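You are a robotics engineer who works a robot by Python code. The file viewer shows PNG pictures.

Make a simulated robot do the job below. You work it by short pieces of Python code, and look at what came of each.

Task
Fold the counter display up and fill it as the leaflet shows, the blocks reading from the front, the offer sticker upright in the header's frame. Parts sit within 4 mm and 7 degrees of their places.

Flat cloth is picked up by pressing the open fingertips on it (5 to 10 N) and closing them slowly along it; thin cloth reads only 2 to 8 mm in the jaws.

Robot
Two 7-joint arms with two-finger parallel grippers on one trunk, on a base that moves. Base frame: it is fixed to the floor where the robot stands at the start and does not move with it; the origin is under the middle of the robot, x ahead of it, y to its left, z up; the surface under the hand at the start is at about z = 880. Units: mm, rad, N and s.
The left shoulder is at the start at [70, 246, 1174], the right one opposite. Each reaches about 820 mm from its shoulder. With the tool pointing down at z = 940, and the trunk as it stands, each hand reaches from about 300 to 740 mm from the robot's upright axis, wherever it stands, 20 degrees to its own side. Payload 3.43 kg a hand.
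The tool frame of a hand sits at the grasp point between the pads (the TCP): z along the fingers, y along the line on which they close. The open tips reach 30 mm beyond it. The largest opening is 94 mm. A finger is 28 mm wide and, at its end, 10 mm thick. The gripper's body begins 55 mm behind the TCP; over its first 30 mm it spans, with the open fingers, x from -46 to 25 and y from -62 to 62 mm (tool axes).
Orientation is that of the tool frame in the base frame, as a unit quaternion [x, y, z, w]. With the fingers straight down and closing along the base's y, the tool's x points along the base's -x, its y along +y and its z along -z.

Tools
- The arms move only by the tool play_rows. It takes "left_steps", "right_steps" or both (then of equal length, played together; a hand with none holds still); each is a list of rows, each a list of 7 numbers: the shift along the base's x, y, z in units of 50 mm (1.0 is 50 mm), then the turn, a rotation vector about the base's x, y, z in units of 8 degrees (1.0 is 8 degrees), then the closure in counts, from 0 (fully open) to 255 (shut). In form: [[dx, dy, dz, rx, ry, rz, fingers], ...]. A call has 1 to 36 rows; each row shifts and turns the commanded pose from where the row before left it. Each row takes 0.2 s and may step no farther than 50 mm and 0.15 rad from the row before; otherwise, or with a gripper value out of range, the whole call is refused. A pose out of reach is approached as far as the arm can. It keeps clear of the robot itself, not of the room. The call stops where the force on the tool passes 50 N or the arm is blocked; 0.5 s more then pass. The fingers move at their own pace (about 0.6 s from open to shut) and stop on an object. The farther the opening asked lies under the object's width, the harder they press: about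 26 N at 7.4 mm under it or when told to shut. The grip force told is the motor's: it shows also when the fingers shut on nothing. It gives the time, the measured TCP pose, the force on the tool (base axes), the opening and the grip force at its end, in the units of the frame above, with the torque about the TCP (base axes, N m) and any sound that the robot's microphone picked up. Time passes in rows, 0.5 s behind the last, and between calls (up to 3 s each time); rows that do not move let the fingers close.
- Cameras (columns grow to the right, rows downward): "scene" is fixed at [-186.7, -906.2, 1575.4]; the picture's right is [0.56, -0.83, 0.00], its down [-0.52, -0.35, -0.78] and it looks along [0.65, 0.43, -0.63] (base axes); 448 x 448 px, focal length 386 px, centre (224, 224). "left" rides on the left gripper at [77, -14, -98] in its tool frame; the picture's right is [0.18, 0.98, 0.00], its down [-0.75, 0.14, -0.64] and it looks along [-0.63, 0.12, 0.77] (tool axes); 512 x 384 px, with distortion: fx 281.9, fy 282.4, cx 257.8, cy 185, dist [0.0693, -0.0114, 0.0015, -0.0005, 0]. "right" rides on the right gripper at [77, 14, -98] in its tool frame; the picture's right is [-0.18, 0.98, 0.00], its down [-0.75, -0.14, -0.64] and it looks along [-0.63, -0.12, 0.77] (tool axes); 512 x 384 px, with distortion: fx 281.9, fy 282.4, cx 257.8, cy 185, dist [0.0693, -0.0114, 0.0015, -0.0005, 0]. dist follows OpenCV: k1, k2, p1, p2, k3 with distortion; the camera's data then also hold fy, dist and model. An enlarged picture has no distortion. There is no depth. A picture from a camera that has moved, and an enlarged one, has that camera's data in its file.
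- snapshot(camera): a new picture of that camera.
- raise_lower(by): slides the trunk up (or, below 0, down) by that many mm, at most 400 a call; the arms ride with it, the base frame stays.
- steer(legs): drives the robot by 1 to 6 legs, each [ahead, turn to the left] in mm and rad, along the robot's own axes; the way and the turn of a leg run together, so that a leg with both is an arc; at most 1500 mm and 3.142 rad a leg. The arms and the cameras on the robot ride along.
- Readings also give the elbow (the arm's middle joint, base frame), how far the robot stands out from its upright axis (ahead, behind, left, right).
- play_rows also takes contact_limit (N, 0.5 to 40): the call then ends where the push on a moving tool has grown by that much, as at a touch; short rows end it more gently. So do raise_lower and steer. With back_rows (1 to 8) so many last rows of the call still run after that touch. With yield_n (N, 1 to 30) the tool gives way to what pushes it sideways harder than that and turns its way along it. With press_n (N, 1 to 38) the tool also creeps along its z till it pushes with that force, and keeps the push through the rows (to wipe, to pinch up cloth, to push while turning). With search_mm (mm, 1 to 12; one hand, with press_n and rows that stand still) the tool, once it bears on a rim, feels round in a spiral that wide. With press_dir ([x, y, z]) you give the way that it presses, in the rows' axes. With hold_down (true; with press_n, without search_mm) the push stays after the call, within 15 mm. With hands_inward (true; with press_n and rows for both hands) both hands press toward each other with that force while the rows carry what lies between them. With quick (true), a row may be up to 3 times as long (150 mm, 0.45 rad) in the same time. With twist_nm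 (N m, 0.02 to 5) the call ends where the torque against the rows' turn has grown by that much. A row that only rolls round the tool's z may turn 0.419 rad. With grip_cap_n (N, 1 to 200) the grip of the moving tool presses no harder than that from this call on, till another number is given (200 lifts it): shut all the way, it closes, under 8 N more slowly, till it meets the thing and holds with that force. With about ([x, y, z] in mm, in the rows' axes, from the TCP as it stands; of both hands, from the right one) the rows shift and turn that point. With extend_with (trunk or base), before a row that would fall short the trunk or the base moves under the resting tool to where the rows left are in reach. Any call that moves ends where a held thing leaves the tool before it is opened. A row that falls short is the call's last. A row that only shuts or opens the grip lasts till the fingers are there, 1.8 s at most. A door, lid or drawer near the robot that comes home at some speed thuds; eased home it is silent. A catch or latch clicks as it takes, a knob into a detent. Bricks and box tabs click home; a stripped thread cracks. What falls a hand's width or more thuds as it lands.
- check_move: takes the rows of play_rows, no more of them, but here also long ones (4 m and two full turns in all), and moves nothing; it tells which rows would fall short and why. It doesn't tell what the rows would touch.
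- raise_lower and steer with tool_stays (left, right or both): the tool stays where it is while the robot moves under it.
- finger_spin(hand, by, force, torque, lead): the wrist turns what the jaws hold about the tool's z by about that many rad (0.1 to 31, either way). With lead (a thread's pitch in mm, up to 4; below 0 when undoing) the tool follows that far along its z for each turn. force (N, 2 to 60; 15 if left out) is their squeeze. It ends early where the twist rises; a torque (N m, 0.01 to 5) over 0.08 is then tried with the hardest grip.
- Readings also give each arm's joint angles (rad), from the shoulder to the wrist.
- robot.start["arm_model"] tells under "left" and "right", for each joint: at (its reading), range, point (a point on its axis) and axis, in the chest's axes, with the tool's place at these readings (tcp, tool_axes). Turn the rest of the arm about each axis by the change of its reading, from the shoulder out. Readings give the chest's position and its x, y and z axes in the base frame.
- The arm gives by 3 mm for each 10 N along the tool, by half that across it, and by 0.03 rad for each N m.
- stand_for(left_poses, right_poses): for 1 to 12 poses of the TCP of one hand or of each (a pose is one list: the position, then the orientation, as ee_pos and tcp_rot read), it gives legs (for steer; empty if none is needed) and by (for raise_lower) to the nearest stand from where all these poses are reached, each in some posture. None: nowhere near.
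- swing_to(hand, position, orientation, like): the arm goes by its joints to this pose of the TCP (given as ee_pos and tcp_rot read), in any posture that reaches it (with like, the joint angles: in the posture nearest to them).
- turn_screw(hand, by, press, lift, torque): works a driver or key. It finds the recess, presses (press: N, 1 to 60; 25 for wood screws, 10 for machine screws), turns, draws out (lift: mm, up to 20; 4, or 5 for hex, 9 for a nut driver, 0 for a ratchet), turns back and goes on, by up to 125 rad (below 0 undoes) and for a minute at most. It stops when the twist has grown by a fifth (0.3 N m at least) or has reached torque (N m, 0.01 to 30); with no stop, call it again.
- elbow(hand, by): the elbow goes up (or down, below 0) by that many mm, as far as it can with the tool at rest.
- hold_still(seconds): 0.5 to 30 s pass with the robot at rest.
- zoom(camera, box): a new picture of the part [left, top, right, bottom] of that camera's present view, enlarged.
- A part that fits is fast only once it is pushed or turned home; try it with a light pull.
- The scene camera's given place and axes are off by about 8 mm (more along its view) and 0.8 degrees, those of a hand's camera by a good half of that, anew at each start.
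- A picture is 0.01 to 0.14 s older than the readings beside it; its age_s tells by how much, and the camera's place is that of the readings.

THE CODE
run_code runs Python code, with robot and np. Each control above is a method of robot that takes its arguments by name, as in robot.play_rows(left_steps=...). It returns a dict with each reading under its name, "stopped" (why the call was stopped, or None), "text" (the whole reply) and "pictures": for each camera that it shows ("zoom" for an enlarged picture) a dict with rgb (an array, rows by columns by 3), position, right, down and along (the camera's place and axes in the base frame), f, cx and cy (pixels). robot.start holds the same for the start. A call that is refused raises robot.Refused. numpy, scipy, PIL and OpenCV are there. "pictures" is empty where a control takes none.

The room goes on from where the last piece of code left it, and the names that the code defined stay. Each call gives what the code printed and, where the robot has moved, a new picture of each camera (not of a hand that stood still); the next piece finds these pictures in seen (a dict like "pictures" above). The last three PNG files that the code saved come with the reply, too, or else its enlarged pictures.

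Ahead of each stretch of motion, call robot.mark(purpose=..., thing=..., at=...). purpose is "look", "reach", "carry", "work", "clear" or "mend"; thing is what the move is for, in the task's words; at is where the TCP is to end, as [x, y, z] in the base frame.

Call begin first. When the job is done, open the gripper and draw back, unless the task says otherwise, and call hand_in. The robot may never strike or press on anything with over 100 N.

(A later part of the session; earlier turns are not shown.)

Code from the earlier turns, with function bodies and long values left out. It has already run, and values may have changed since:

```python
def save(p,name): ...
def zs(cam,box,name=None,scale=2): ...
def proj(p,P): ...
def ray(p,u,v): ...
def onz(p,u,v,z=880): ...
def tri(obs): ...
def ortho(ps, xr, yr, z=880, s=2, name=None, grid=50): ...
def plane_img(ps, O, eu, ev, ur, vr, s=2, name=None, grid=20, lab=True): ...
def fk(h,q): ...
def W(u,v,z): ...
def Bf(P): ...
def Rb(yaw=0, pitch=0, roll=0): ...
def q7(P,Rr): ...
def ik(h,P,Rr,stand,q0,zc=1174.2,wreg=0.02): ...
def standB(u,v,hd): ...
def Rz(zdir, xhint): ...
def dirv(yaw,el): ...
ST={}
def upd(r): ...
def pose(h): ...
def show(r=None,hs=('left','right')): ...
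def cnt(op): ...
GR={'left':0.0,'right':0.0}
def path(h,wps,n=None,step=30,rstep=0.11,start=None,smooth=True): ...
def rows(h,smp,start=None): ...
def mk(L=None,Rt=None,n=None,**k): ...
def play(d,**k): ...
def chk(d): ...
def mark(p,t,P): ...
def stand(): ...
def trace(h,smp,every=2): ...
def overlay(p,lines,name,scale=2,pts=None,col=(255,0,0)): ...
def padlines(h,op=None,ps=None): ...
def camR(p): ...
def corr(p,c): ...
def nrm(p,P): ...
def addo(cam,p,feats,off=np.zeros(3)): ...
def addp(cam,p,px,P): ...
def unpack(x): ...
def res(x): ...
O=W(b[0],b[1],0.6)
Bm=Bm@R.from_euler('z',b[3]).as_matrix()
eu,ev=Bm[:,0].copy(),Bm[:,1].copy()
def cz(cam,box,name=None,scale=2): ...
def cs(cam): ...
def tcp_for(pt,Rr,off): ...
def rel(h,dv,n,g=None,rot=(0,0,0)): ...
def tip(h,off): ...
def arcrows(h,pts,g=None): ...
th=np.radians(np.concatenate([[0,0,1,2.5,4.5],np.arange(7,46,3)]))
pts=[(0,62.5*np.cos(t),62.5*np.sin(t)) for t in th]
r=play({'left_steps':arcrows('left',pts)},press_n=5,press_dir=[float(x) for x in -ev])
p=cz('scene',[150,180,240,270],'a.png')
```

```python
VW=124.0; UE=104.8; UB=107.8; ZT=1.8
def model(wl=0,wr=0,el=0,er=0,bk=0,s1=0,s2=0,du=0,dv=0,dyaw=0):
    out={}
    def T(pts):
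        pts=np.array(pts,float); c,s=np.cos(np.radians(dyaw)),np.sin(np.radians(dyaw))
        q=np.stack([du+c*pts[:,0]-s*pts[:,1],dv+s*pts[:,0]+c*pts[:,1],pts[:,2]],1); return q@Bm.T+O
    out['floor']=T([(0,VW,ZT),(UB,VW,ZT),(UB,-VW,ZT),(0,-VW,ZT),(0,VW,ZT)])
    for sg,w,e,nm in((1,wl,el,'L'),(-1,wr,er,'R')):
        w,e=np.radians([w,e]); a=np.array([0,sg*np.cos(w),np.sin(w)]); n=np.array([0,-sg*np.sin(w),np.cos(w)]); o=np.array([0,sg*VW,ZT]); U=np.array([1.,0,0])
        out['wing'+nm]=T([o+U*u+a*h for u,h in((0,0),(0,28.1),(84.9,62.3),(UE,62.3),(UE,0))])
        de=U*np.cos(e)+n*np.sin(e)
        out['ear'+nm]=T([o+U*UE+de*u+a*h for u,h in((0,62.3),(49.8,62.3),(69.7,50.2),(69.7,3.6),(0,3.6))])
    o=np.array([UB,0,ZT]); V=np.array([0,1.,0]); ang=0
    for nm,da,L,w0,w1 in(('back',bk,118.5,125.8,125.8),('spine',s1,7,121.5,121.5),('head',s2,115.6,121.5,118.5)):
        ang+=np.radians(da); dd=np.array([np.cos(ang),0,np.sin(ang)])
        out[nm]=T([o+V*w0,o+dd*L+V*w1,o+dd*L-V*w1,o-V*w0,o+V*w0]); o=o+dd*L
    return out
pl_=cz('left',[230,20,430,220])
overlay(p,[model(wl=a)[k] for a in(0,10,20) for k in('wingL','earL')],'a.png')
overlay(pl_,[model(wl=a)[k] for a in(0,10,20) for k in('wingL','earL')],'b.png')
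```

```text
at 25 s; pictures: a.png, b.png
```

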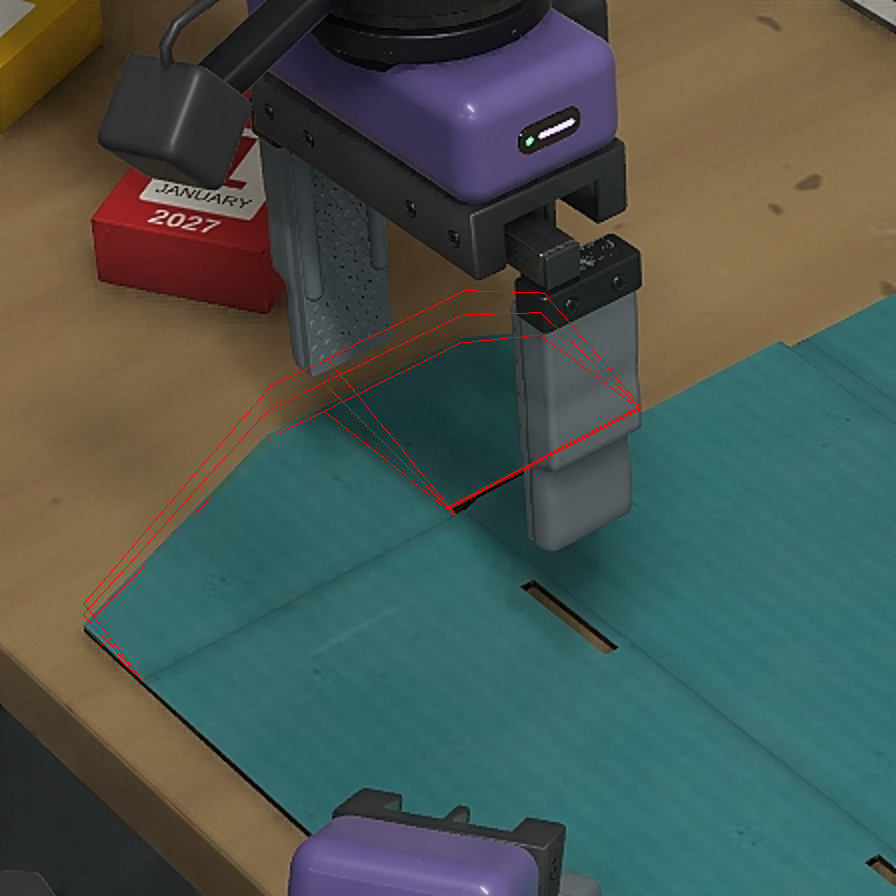

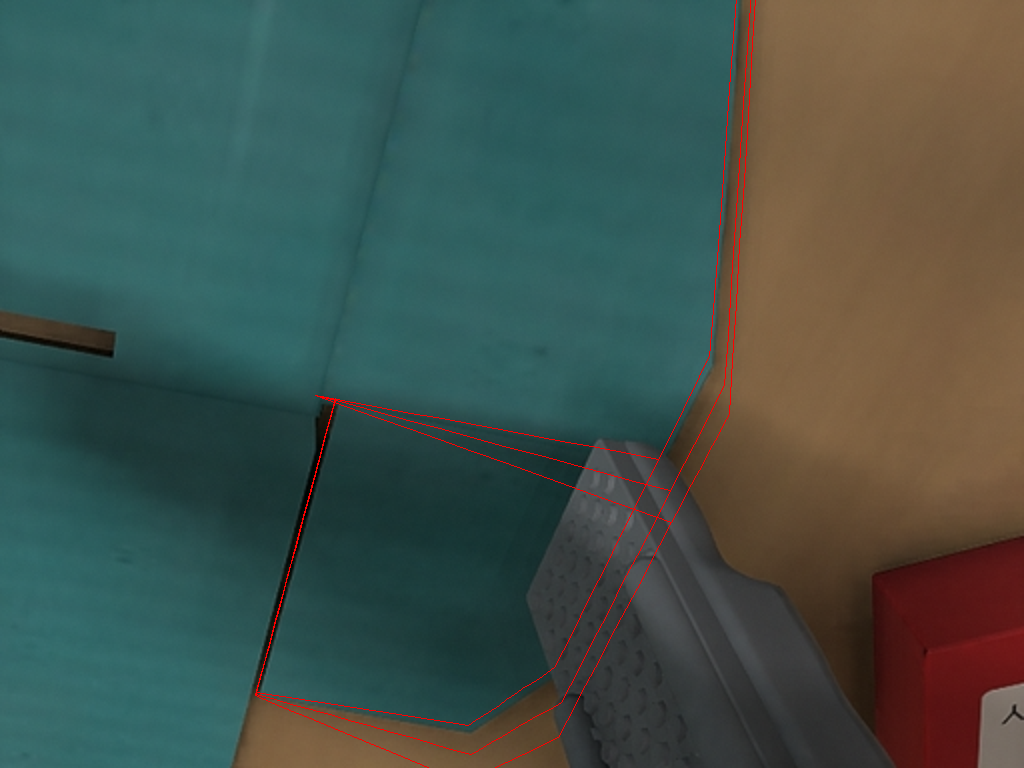

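```python
mark('mend','left side flap',W(95,141,32))
RL=Rb(0,0,-1.7)
r=play(mk(L=[(tcp_for((95,186,22),RL,[0,47,30]),RL,94),(tcp_for((95,190,3),RL,[0,47,30]),RL,94)],n=5))
print(tip('left',[0,47,30]),tip('left',[0,-47,30]))
r=play({'left_steps':rel('left',[0,0,-6],10)},contact_limit=2.5)
print(tip('left',[0,47,30]),tip('left',[0,-47,30]))
r=play({'left_steps':rel('left',[0,-8,0],12)},contact_limit=6)
print(tip('left',[0,47,30]),tip('left',[0,-47,30]))
p=cz('left',[290,100,400,210],'a.png')
```

```text
t 26.5 stopped: None | []
left uvz [ 95.4 144.9  36. ] z [ 0.   -0.03 -1.  ] x [-1. -0.  0.] F [ 1.  -0.9  0.1] T [-0.03 -0.01 -0.03] op 93.9 g 0.1 q [ 2.65  0.14  0.07  2.37 -0.36 -0.35  1.03]
[ 95.2  190.98   4.59] [95.65 97.02  7.44]
t 28.7 stopped: stopped in row 8 (left hand): the force on the tool changed by as much as was asked; the commanded pose now lies on the row's line, as far along as the tool got | []
left uvz [ 94.9 143.8  30.7] z [ 0.002 -0.03  -1.   ] x [-1. -0. -0.] F [ 0.4 -0.2  0. ] T [-0.01 -0.01 -0.01] op 93.9 g 0.1 q [ 2.64  0.13  0.07  2.37 -0.36 -0.34  1.03]
[ 94.73 189.91  -0.7 ] [95.17 95.95  2.12]
t 31.6 stopped: stopped in row 12 (left hand): the force on the tool changed by as much as was asked; the commanded pose now lies on the row's line, as far along as the tool got | []
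left uvz [ 95.4 140.4  31.4] z [ 0.002 -0.028 -1.   ] x [-1. -0. -0.] F [ 0.1  1.8 -0.9] T [ 0.04 -0.03  0.01] op 93.9 g 0.0 q [ 2.64  0.12  0.08  2.36 -0.35 -0.34  1.03]
[9.5230e+01 1.8658e+02 9.0000e-02] [95.67 92.62  2.73]
at 32 s; pictures: scene, left, a.png
```

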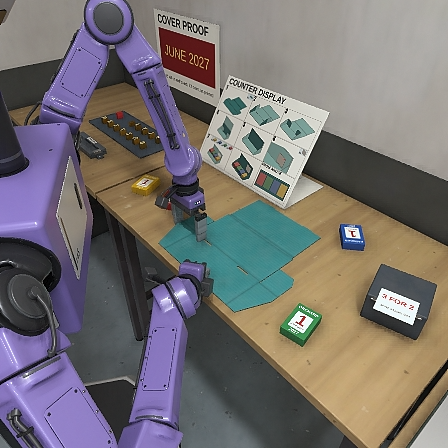

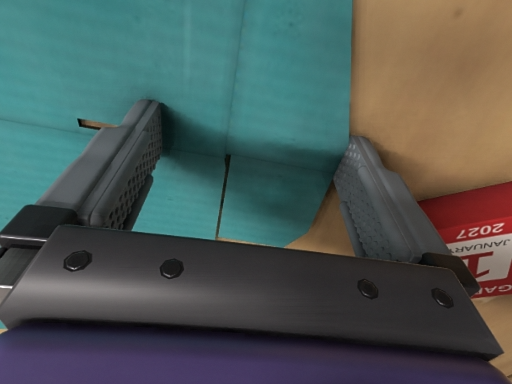

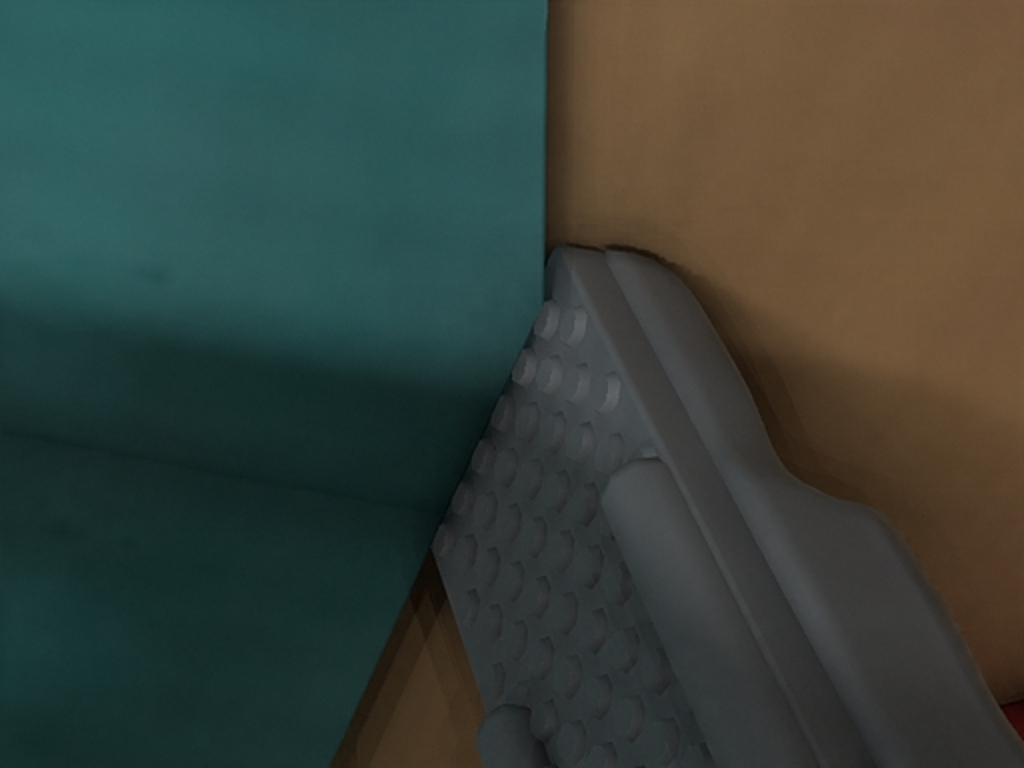

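```python
def meanF(h): return np.round(np.array(ST[h+'_mean force'])@Bm,2)
mark('work','fold the left side up',W(95,138,38))
r=play({'left_steps':rel('left',[0,-0.9,0],1)+rel('left',[0,0,0],4)})
print(tip('left',[0,47,30]),meanF('left'))
r=play({'left_steps':rel('left',[0,-0.4,5],3)+rel('left',[0,0,0],5)})
print(tip('left',[0,47,30]),meanF('left'))
p=cz('left',[290,100,400,210],'a.png')
p=cz('scene',[150,190,225,265]); overlay(p,[model(wl=a)[k] for a in(0,) for k in('wingL','earL')],'b.png')
```

```text
t 32.6 stopped: None | ['left_mean force: [1.74, 4.48, 1.77]', 'right_mean force: [-0.42, -2.62, 15.97]']
left uvz [ 95.5 140.4  31.2] z [ 0.002 -0.028 -1.   ] x [-1. -0. -0.] F [1.  6.5 2. ] T [ 0.07 -0.03 -0.04] op 93.9 g 0.0 q [ 2.63  0.12  0.08  2.36 -0.35 -0.34  1.03]
[ 9.5350e+01  1.8651e+02 -1.1000e-01] [0.5  4.78 1.77]
t 34.3 stopped: None | ['left_mean force: [1.77, 4.49, -0.59]', 'right_mean force: [-0.78, -2.54, 15.96]']
left uvz [ 95.1 140.7  36.1] z [-0.    -0.028 -1.   ] x [-1. -0.  0.] F [ 0.9  4.7 -0.4] T [ 0.11 -0.   -0.03] op 93.9 g 0.1 q [ 2.65  0.12  0.09  2.36 -0.34 -0.36  1.04]
[ 94.89 186.81   4.78] [ 0.53  4.8  -0.59]
at 34 s; pictures: scene, left, a.png, b.png
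```

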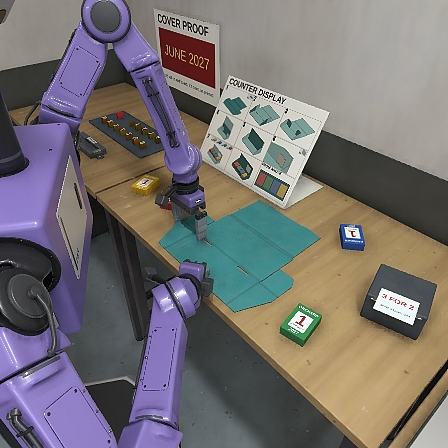

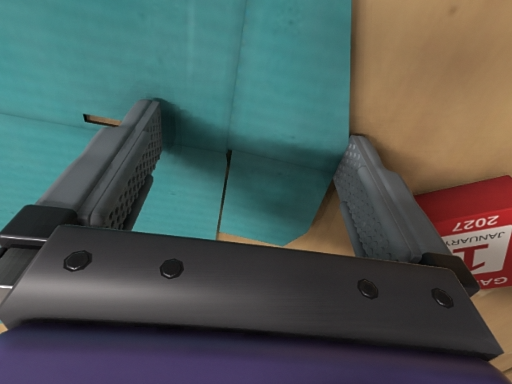

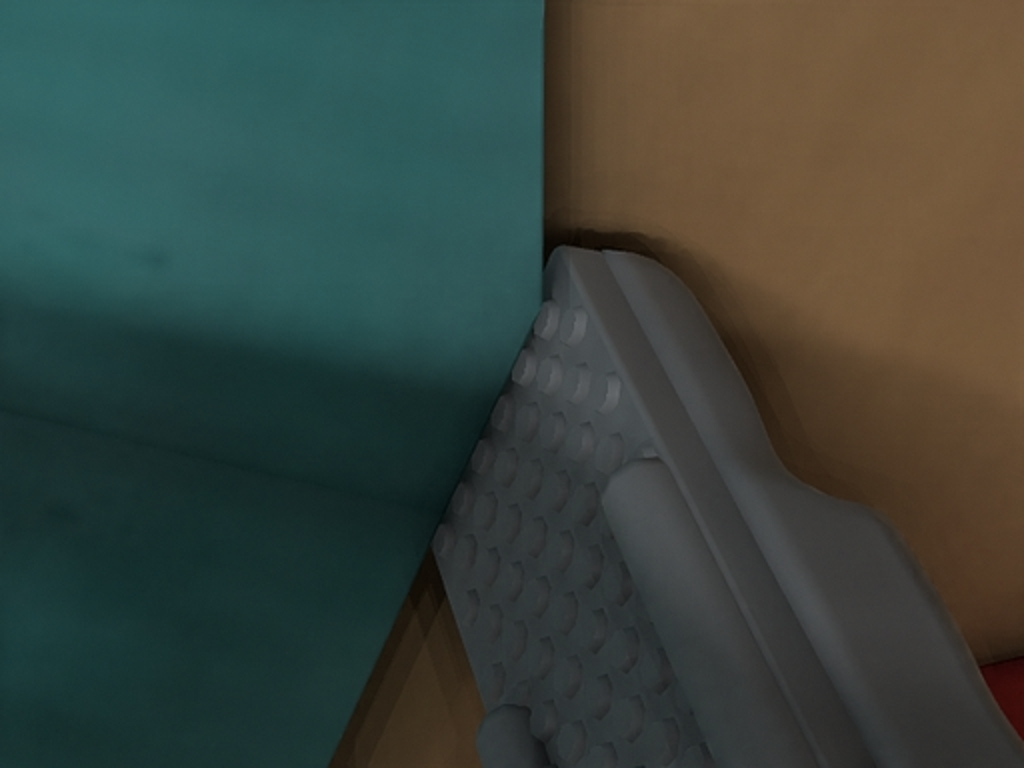

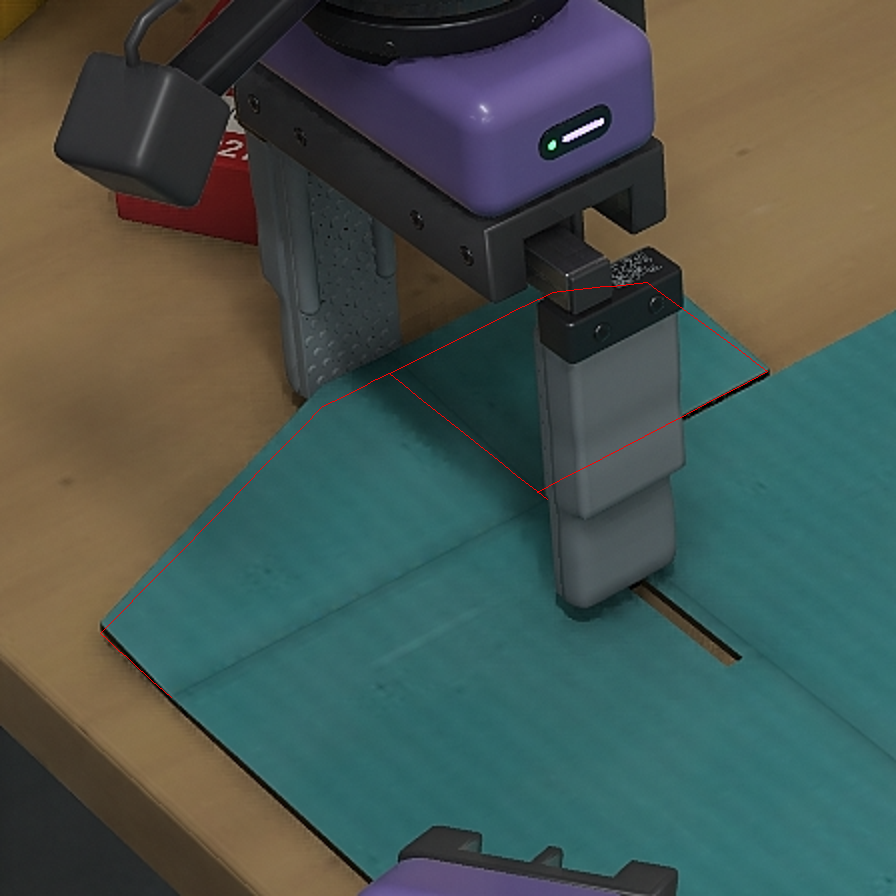

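```python
def arc(r0,a0,a1,n,dr=0,sg=1):
    t=np.radians(np.linspace(a0,a1,n+1)); rr=r0+np.linspace(0,dr,n+1)
    return [(0,sg*a*np.cos(b),a*np.sin(b)) for a,b in zip(rr,t)]
mark('work','fold the left side up',W(95,133,60))
r=play({'left_steps':arcrows('left',arc(62.6,3.5,28,7,dr=-0.4))+rel('left',[0,0,0],3)})
print(tip('left',[0,47,30]),meanF('left'))
p=cz('left',[290,100,400,210],'a.png')
p=cz('scene',[150,180,225,255]); overlay(p,[model(wl=a)[k] for a in(28,) for k in('wingL','earL','floor')],'b.png')
```

```text
t 36.4 stopped: None | ['left_mean force: [2.34, 4.21, 0.12]', 'right_mean force: [-1.0, -2.71, 15.75]']
left uvz [ 95.7 131.5  61.7] z [ 0.002 -0.028 -1.   ] x [-1. -0. -0.] F [1.2 3.7 0.1] T [ 0.1  -0.02 -0.05] op 93.9 g 0.1 q [ 2.74  0.14  0.12  2.37 -0.29 -0.46  1.06]
[ 95.58 177.66  30.39] [1.15 4.68 0.12]
at 36 s; pictures: scene, left, a.png, b.png
```

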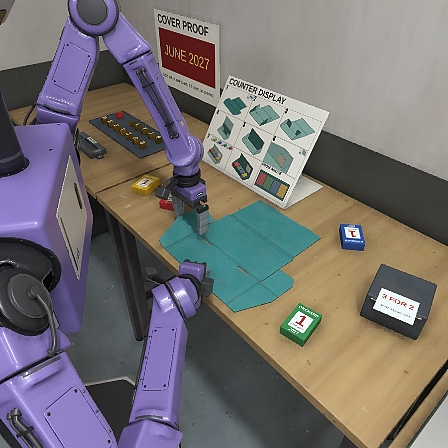

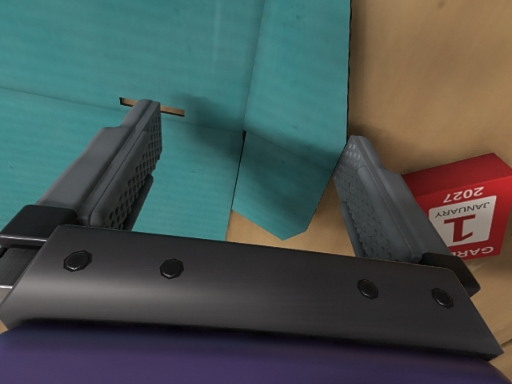

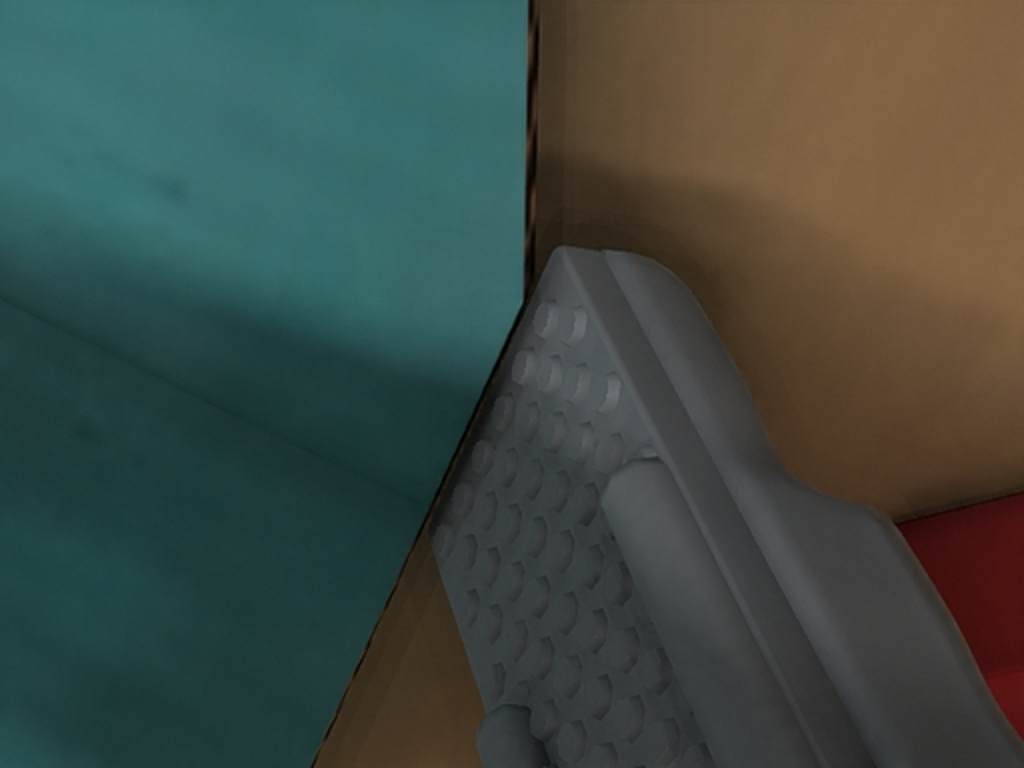

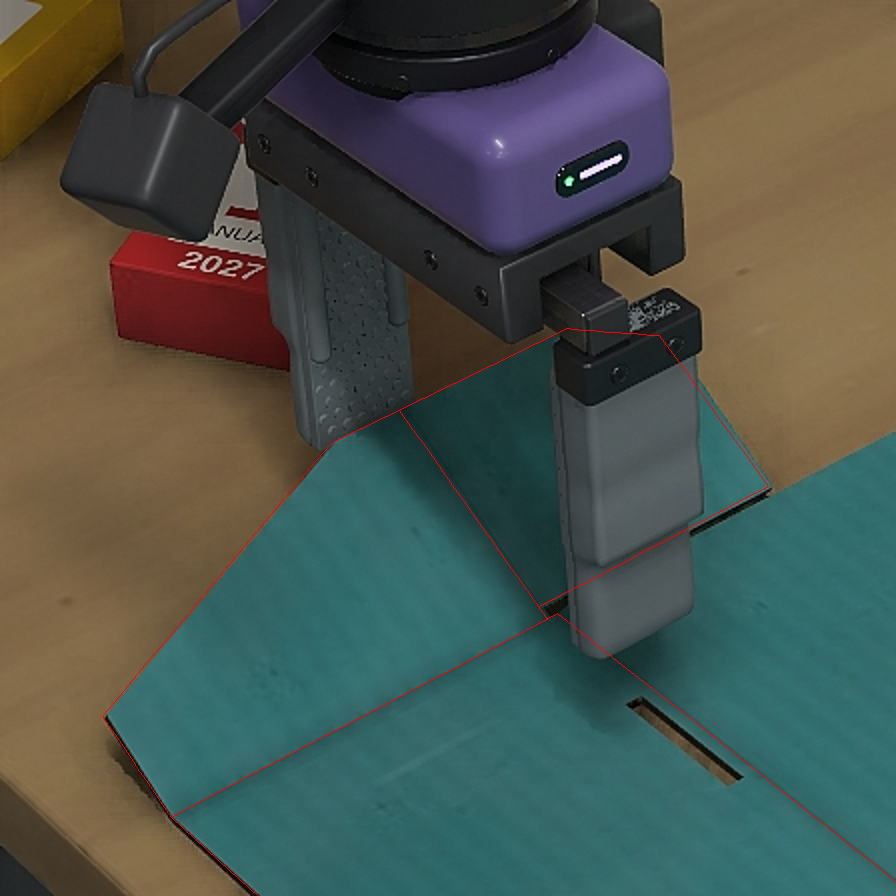

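```python
def rt(h,ang,sg=1):
    F=meanF(h); a=np.radians(ang); return 'rad %.2f tan %.2f'%(sg*F[1]*np.cos(a)+F[2]*np.sin(a),-sg*F[1]*np.sin(a)+F[2]*np.cos(a))
mark('work','fold the left side up',W(95,105,88))
r=play({'left_steps':arcrows('left',arc(61.5,28,64,8,dr=-0.9))+rel('left',[0,0,0],3)})
print(tip('left',[0,47,30]),meanF('left'),rt('left',64))
p=cz('left',[290,100,400,210],'a.png')
p=cz('scene',[150,175,225,250]); overlay(p,[model(wl=a)[k] for a in(64,) for k in('wingL','earL','floor')],'b.png')
```

```text
t 38.7 stopped: None | ['left_mean force: [0.12, 2.24, 0.47]', 'right_mean force: [-0.31, -2.1, 16.07]']
left uvz [ 95.9 103.4  87.3] z [-0.    -0.028 -1.   ] x [-1.   -0.01  0.  ] F [-0.9  1.4  0.9] T [0.07 0.02 0.02] op 93.9 g 0.1 q [ 2.78  0.13  0.2   2.31 -0.2  -0.58  1.11]
[ 95.61 149.52  55.98] [-0.47  2.19  0.47] rad 1.38 tan -1.76
at 39 s; pictures: scene, left, a.png, b.png
```

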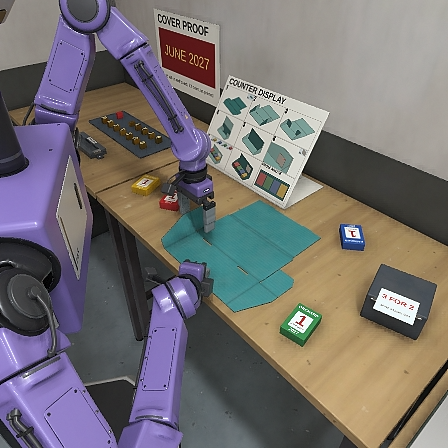

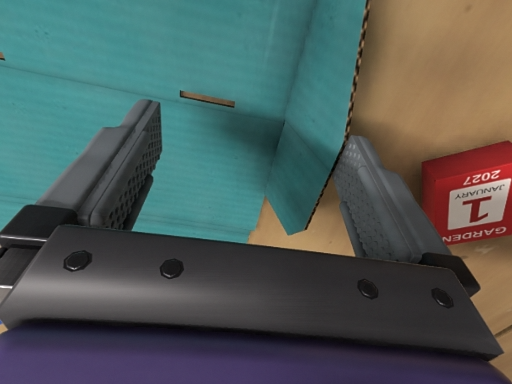

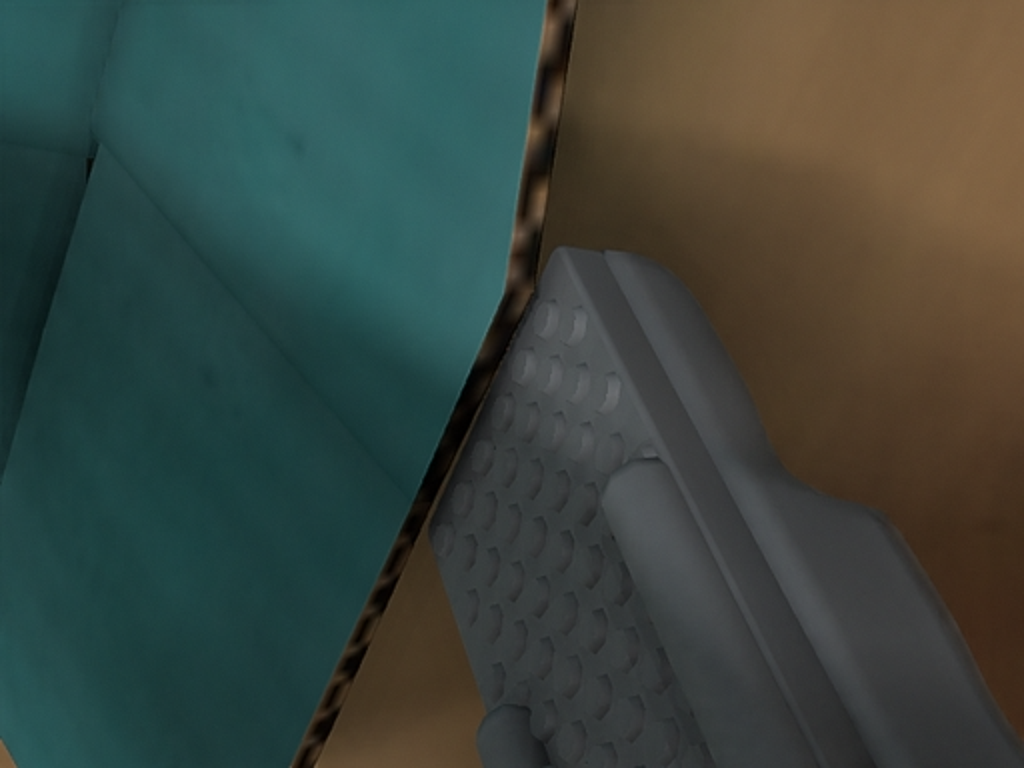

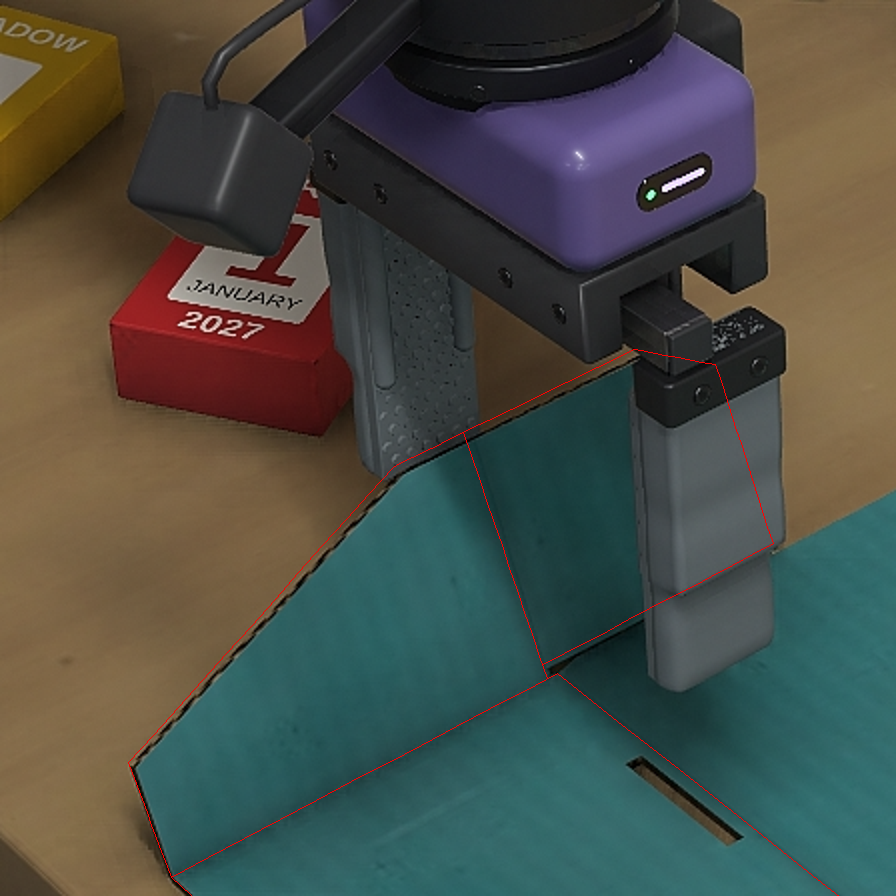

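```python
def padto(h,pts,off,Rr=None,op=None):
    Rr=pose(h)[1] if Rr is None else Rr
    return [(tcp_for(p,Rr,off),Rr,op) for p in pts]
RL=pose('left')[1]
mark('work','fold the left side up',tcp_for((95,110.8,44.7),RL,[0,47,30]))
d=mk(L=padto('left',[(95,140,54),(95,125,49),(95,110.8,44.7)],[0,47,30]),n=6); d['left_steps']+=rel('left',[0,0,0],2)
r=play(d); print(tip('left',[0,47,30]),meanF('left'),rt('left',108))
pA=cz('scene',[150,175,225,250]); overlay(pA,[model(wl=a)[k] for a in(108,) for k in('wingL','earL','floor')],'a.png')
mark('clear','left side flap',tcp_for((95,142,52),RL,[0,47,30]))
r=play(mk(L=padto('left',[(95,142,52)],[0,47,30]),n=3)); print(tip('left',[0,47,30]))
p=cz('left',[170,0,400,240]); overlay(p,[model(wl=a)[k] for a in(80,90) for k in('wingL','earL','floor')],'b.png')
p2=cz('scene',[150,175,225,250]); overlay(p2,[model(wl=a)[k] for a in(80,90) for k in('wingL','earL','floor')],'c.png')
```

```text
t 40.4 stopped: None | ['left_mean force: [0.84, 1.36, 1.82]', 'right_mean force: [-0.24, -2.15, 15.39]']
left uvz [93.2 65.9 76.7] z [ 0.001 -0.022 -1.   ] x [-1.   -0.01 -0.  ] F [-0.   1.6  1.5] T [ 0.13  0.01 -0.01] op 93.9 g 0.0 q [ 2.69  0.05  0.28  2.22 -0.15 -0.58  1.16]
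[ 92.87 112.27  45.67] [0.45 1.53 1.82] rad 1.26 tan -2.02
t 42.3 stopped: None | []
left uvz [96.9 94.8 83.1] z [ 0.   -0.03 -1.  ] x [-1. -0.  0.] F [-0.3  0.2  0.2] T [-0.01  0.02  0.02] op 93.9 g 0.1 q [ 2.75  0.11  0.21  2.28 -0.18 -0.57  1.11]
[ 96.7  140.91  51.69]
at 42 s; pictures: scene, left, a.png, b.png, c.png
```

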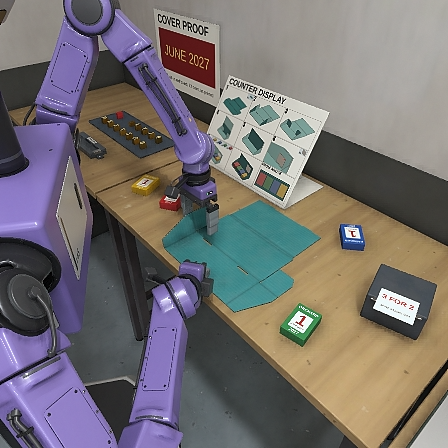

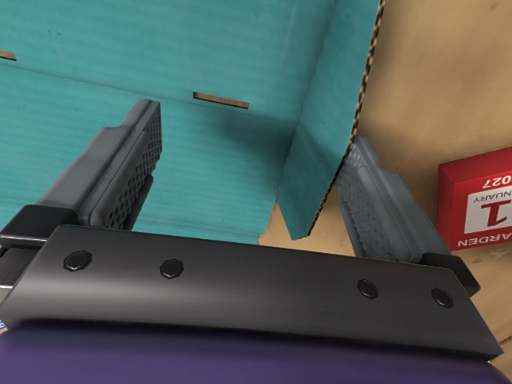

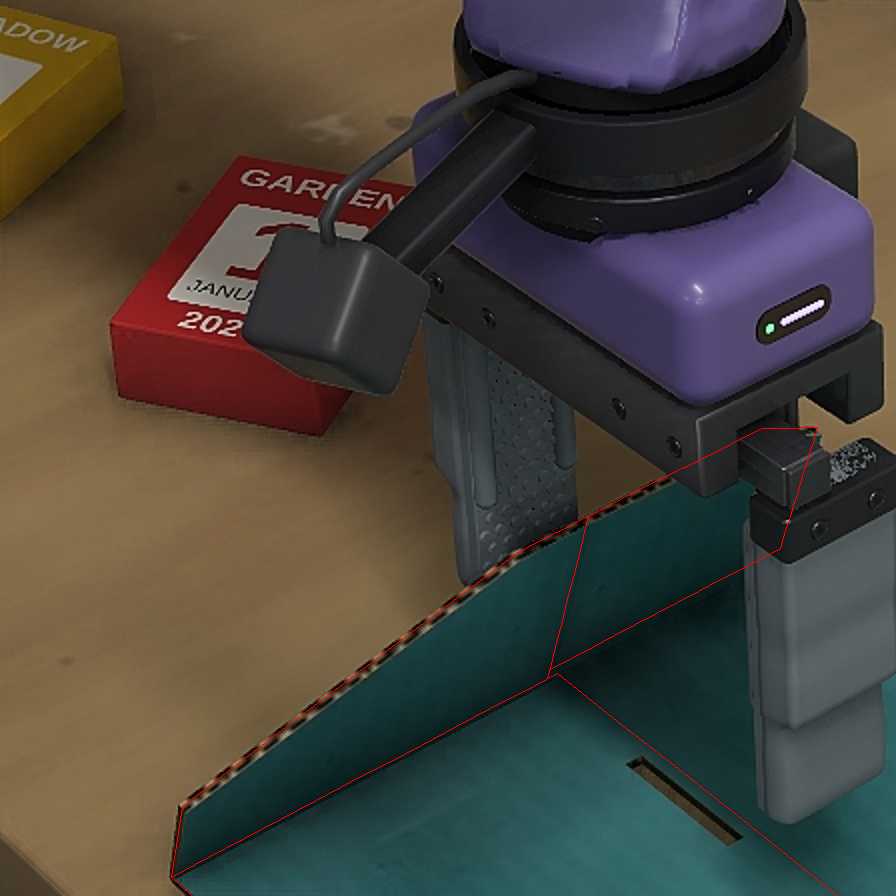

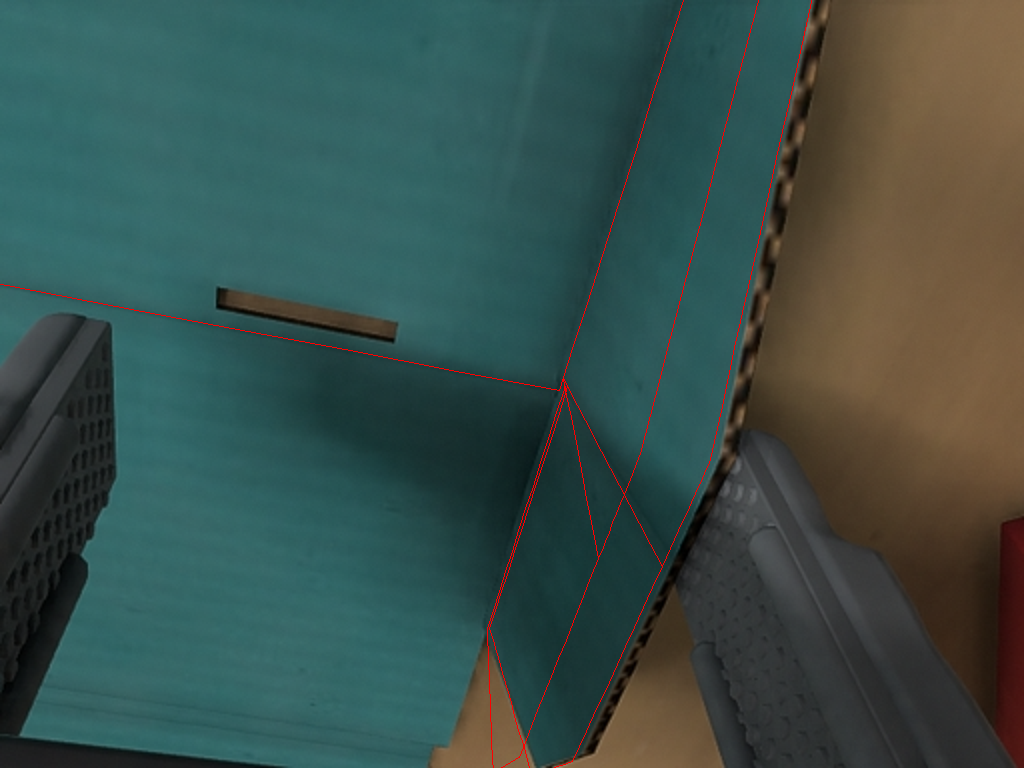

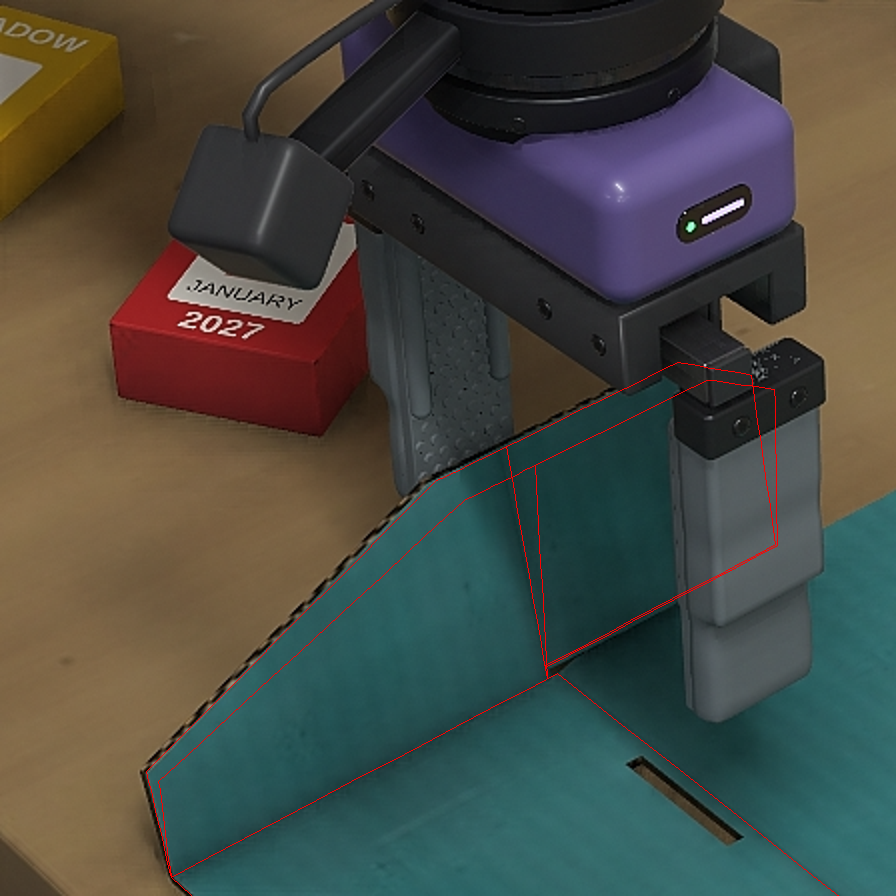

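```python
mark('work','fold the left side up',tcp_for((95,101.6,41.2),RL,[0,47,30]))
d=mk(L=padto('left',[(95,125,48),(95,111,44.5),(95,101.6,41.0)],[0,47,30],RL),n=5); d['left_steps']+=rel('left',[0,0,0],2)
r=play(d); print(tip('left',[0,47,30]),meanF('left'),rt('left',121))
pA=cz('scene',[150,175,225,250]); overlay(pA,[model(wl=a)[k] for a in(121,) for k in('wingL','earL','floor')],'a.png')
RR=Rb(0,0,1.7)
wp=padto('left',[(95,122,58),(95,124,76)],[0,47,30],RL)+[(W(100,20,112),Rb(0),94),(W(100,-120,90),RR,94),(tcp_for((96,-191,12),RR,[0,-47,30]),RR,94)]
d=mk(L=wp,step=25); chk(d); trace('left',path('left',wp),3)
```

```text
t 43.9 stopped: None | ['left_mean force: [1.34, 1.94, 0.51]', 'right_mean force: [-0.58, -1.78, 15.69]']
left uvz [95.2 54.5 70.8] z [ 0.003 -0.024 -1.   ] x [-1. -0. -0.] F [1.6 3.4 1.2] T [ 0.11 -0.04 -0.04] op 93.9 g 0.0 q [ 2.66  0.04  0.3   2.19 -0.17 -0.58  1.19]
[ 95.13 100.76  39.69] [0.78 2.22 0.51] rad -0.71 tan -2.17
12 rows: every row is in reach
0 [95. 76. 91.] err 0.0 marg 0.23 [ 2.74  0.13  0.27  2.25 -0.23 -0.63  1.22] elb [-12. 255. 547.] d 326
3 [101.   5. 112.] err 0.0 marg 0.36 [ 2.6   0.13  0.48  2.01 -0.28 -0.88  1.5 ] elb [ 13. 235. 528.] d 386
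6 [102. -91. 100.] err 0.0 marg 0.39 [ 2.36 -0.01  0.64  1.66 -0.28 -1.06  1.67] elb [ 35. 171. 482.] d 467
9 [  96. -145.   43.] err 0.0 marg 0.31 [ 2.08 -0.1   0.73  1.41 -0.44 -1.13  1.81] elb [ 56. 129. 414.] d 515
at 44 s; pictures: scene, left, a.png
```

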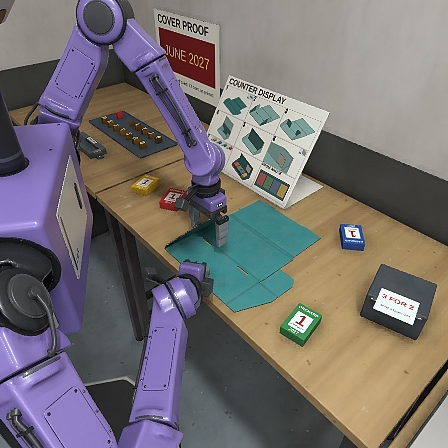

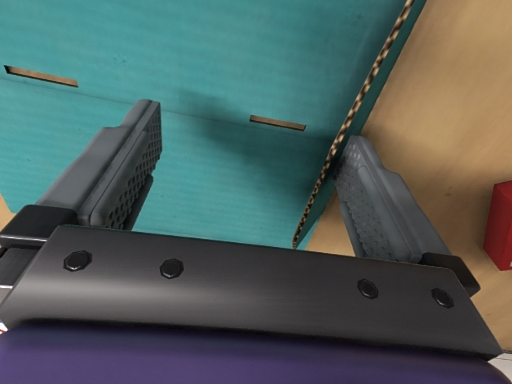

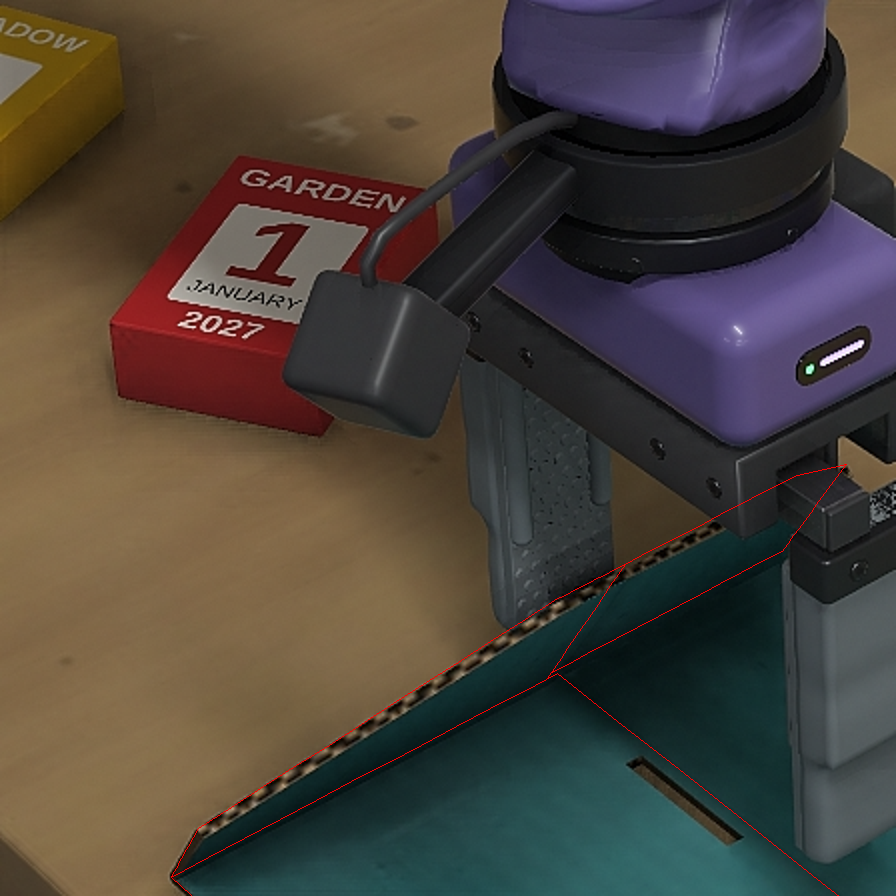

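```python
mark('reach','right side flap',wp[-1][0])
wp[-1]=(tcp_for((96,-191,5),RR,[0,-47,30]),RR,94)
r=play(mk(L=wp,n=15)); print(tip('left',[0,-47,30]),tip('left',[0,47,30]))
p2=cz('scene',[150,175,225,250]); overlay(p2,[model(wl=a)[k] for a in(90,) for k in('wingL','earL','floor')],'a.png')
p=cz('left',[100,30,300,230]); overlay(p,[model()[k] for k in('wingR','earR','floor')],'b.png')
```

```text
t 47.4 stopped: None | []
left uvz [  97.  -146.5   38. ] z [-0.001  0.024 -1.   ] x [-1. -0.  0.] F [ 0.5 -0.4 -0.1] T [-0.01 -0.    0.  ] op 93.9 g 0.2 q [ 2.18 -0.24  0.56  1.41 -0.19 -1.01  1.62]
[  96.96 -192.77    6.88] [ 96.89 -98.8    9.14]
at 47 s; pictures: scene, left, a.png, b.png
```

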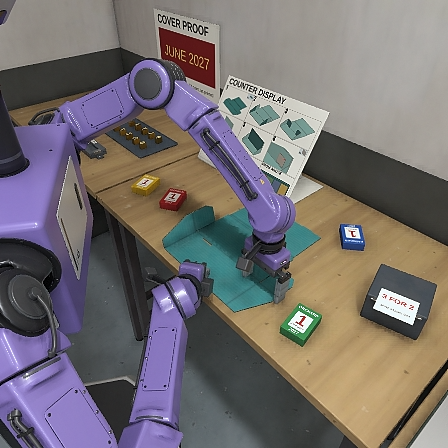

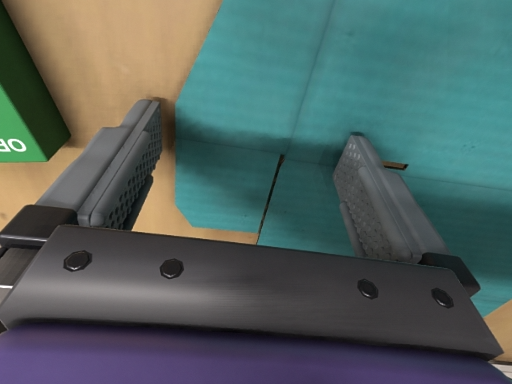

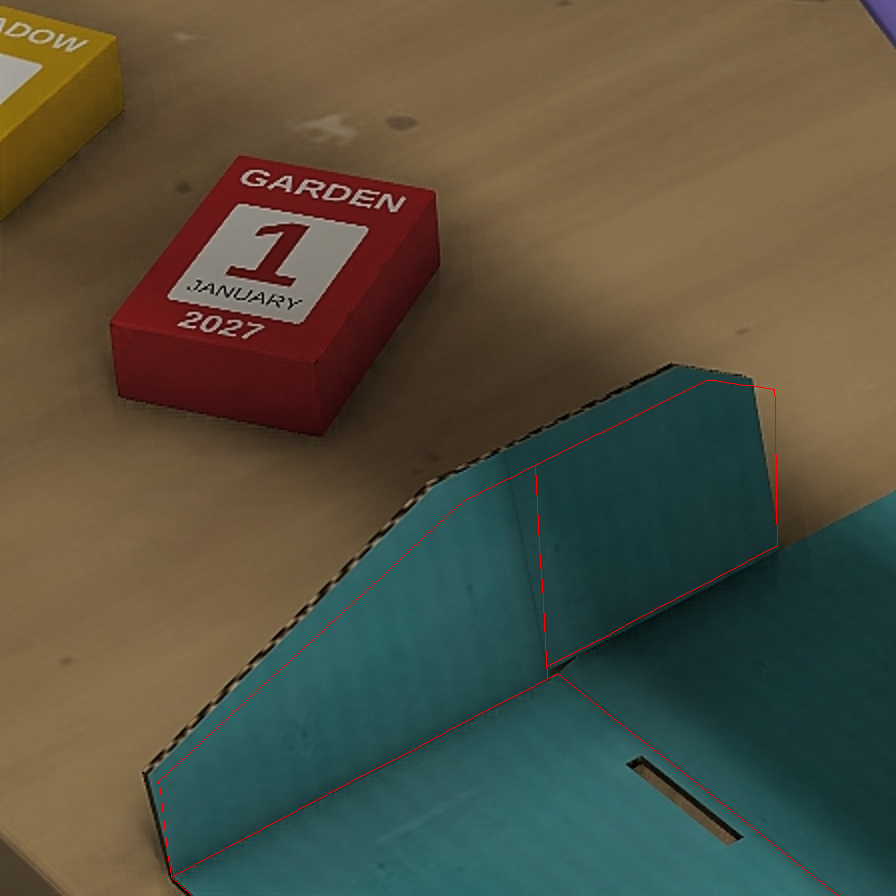

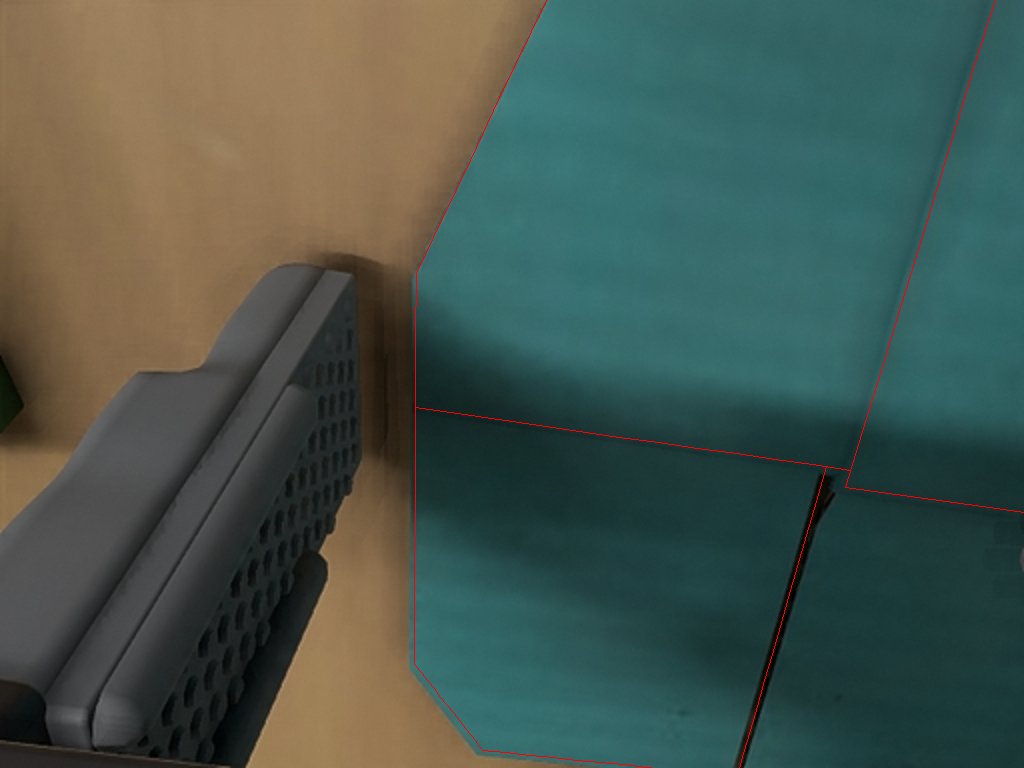

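```python
mark('reach','right side flap',W(96,-140,31))
r=play({'left_steps':rel('left',[-1,3,-4],2,rot=(0.3,0,0))+rel('left',[0,0,-6],8)},contact_limit=2.5)
print(tip('left',[0,-47,30]),tip('left',[0,47,30]))
r=play({'left_steps':rel('left',[0,8,0],10)},contact_limit=6)
print(tip('left',[0,-47,30]),tip('left',[0,47,30]))
p=cz('left',[110,80,220,190],'a.png')
```

```text
t 49.4 stopped: stopped in row 7 (left hand): the force on the tool changed by as much as was asked; the commanded pose now lies on the row's line, as far along as the tool got | []
left uvz [  95.4 -141.9   31.7] z [-0.006  0.027 -1.   ] x [-1.   -0.    0.01] F [-0.2 -0.7  0. ] T [-0.01 -0.02 -0.02] op 93.9 g 0.1 q [ 2.17 -0.24  0.56  1.42 -0.19 -1.    1.61]
[  95.34 -188.01    0.42] [ 95.09 -94.05   3.  ]
t 51.2 stopped: stopped in row 7 (left hand): the force on the tool changed by as much as was asked; the commanded pose now lies on the row's line, as far along as the tool got | []
left uvz [  94.1 -138.9   31.2] z [-0.007  0.023 -1.   ] x [-1.   -0.    0.01] F [ 0.4 -2.7 -0.1] T [-0.07 -0.03 -0.02] op 93.9 g 0.0 q [ 2.18 -0.23  0.56  1.44 -0.2  -0.98  1.61]
[ 9.4070e+01 -1.8519e+02  1.1000e-01] [ 93.63 -91.21   2.3 ]
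at 51 s; pictures: scene, left, a.png
```

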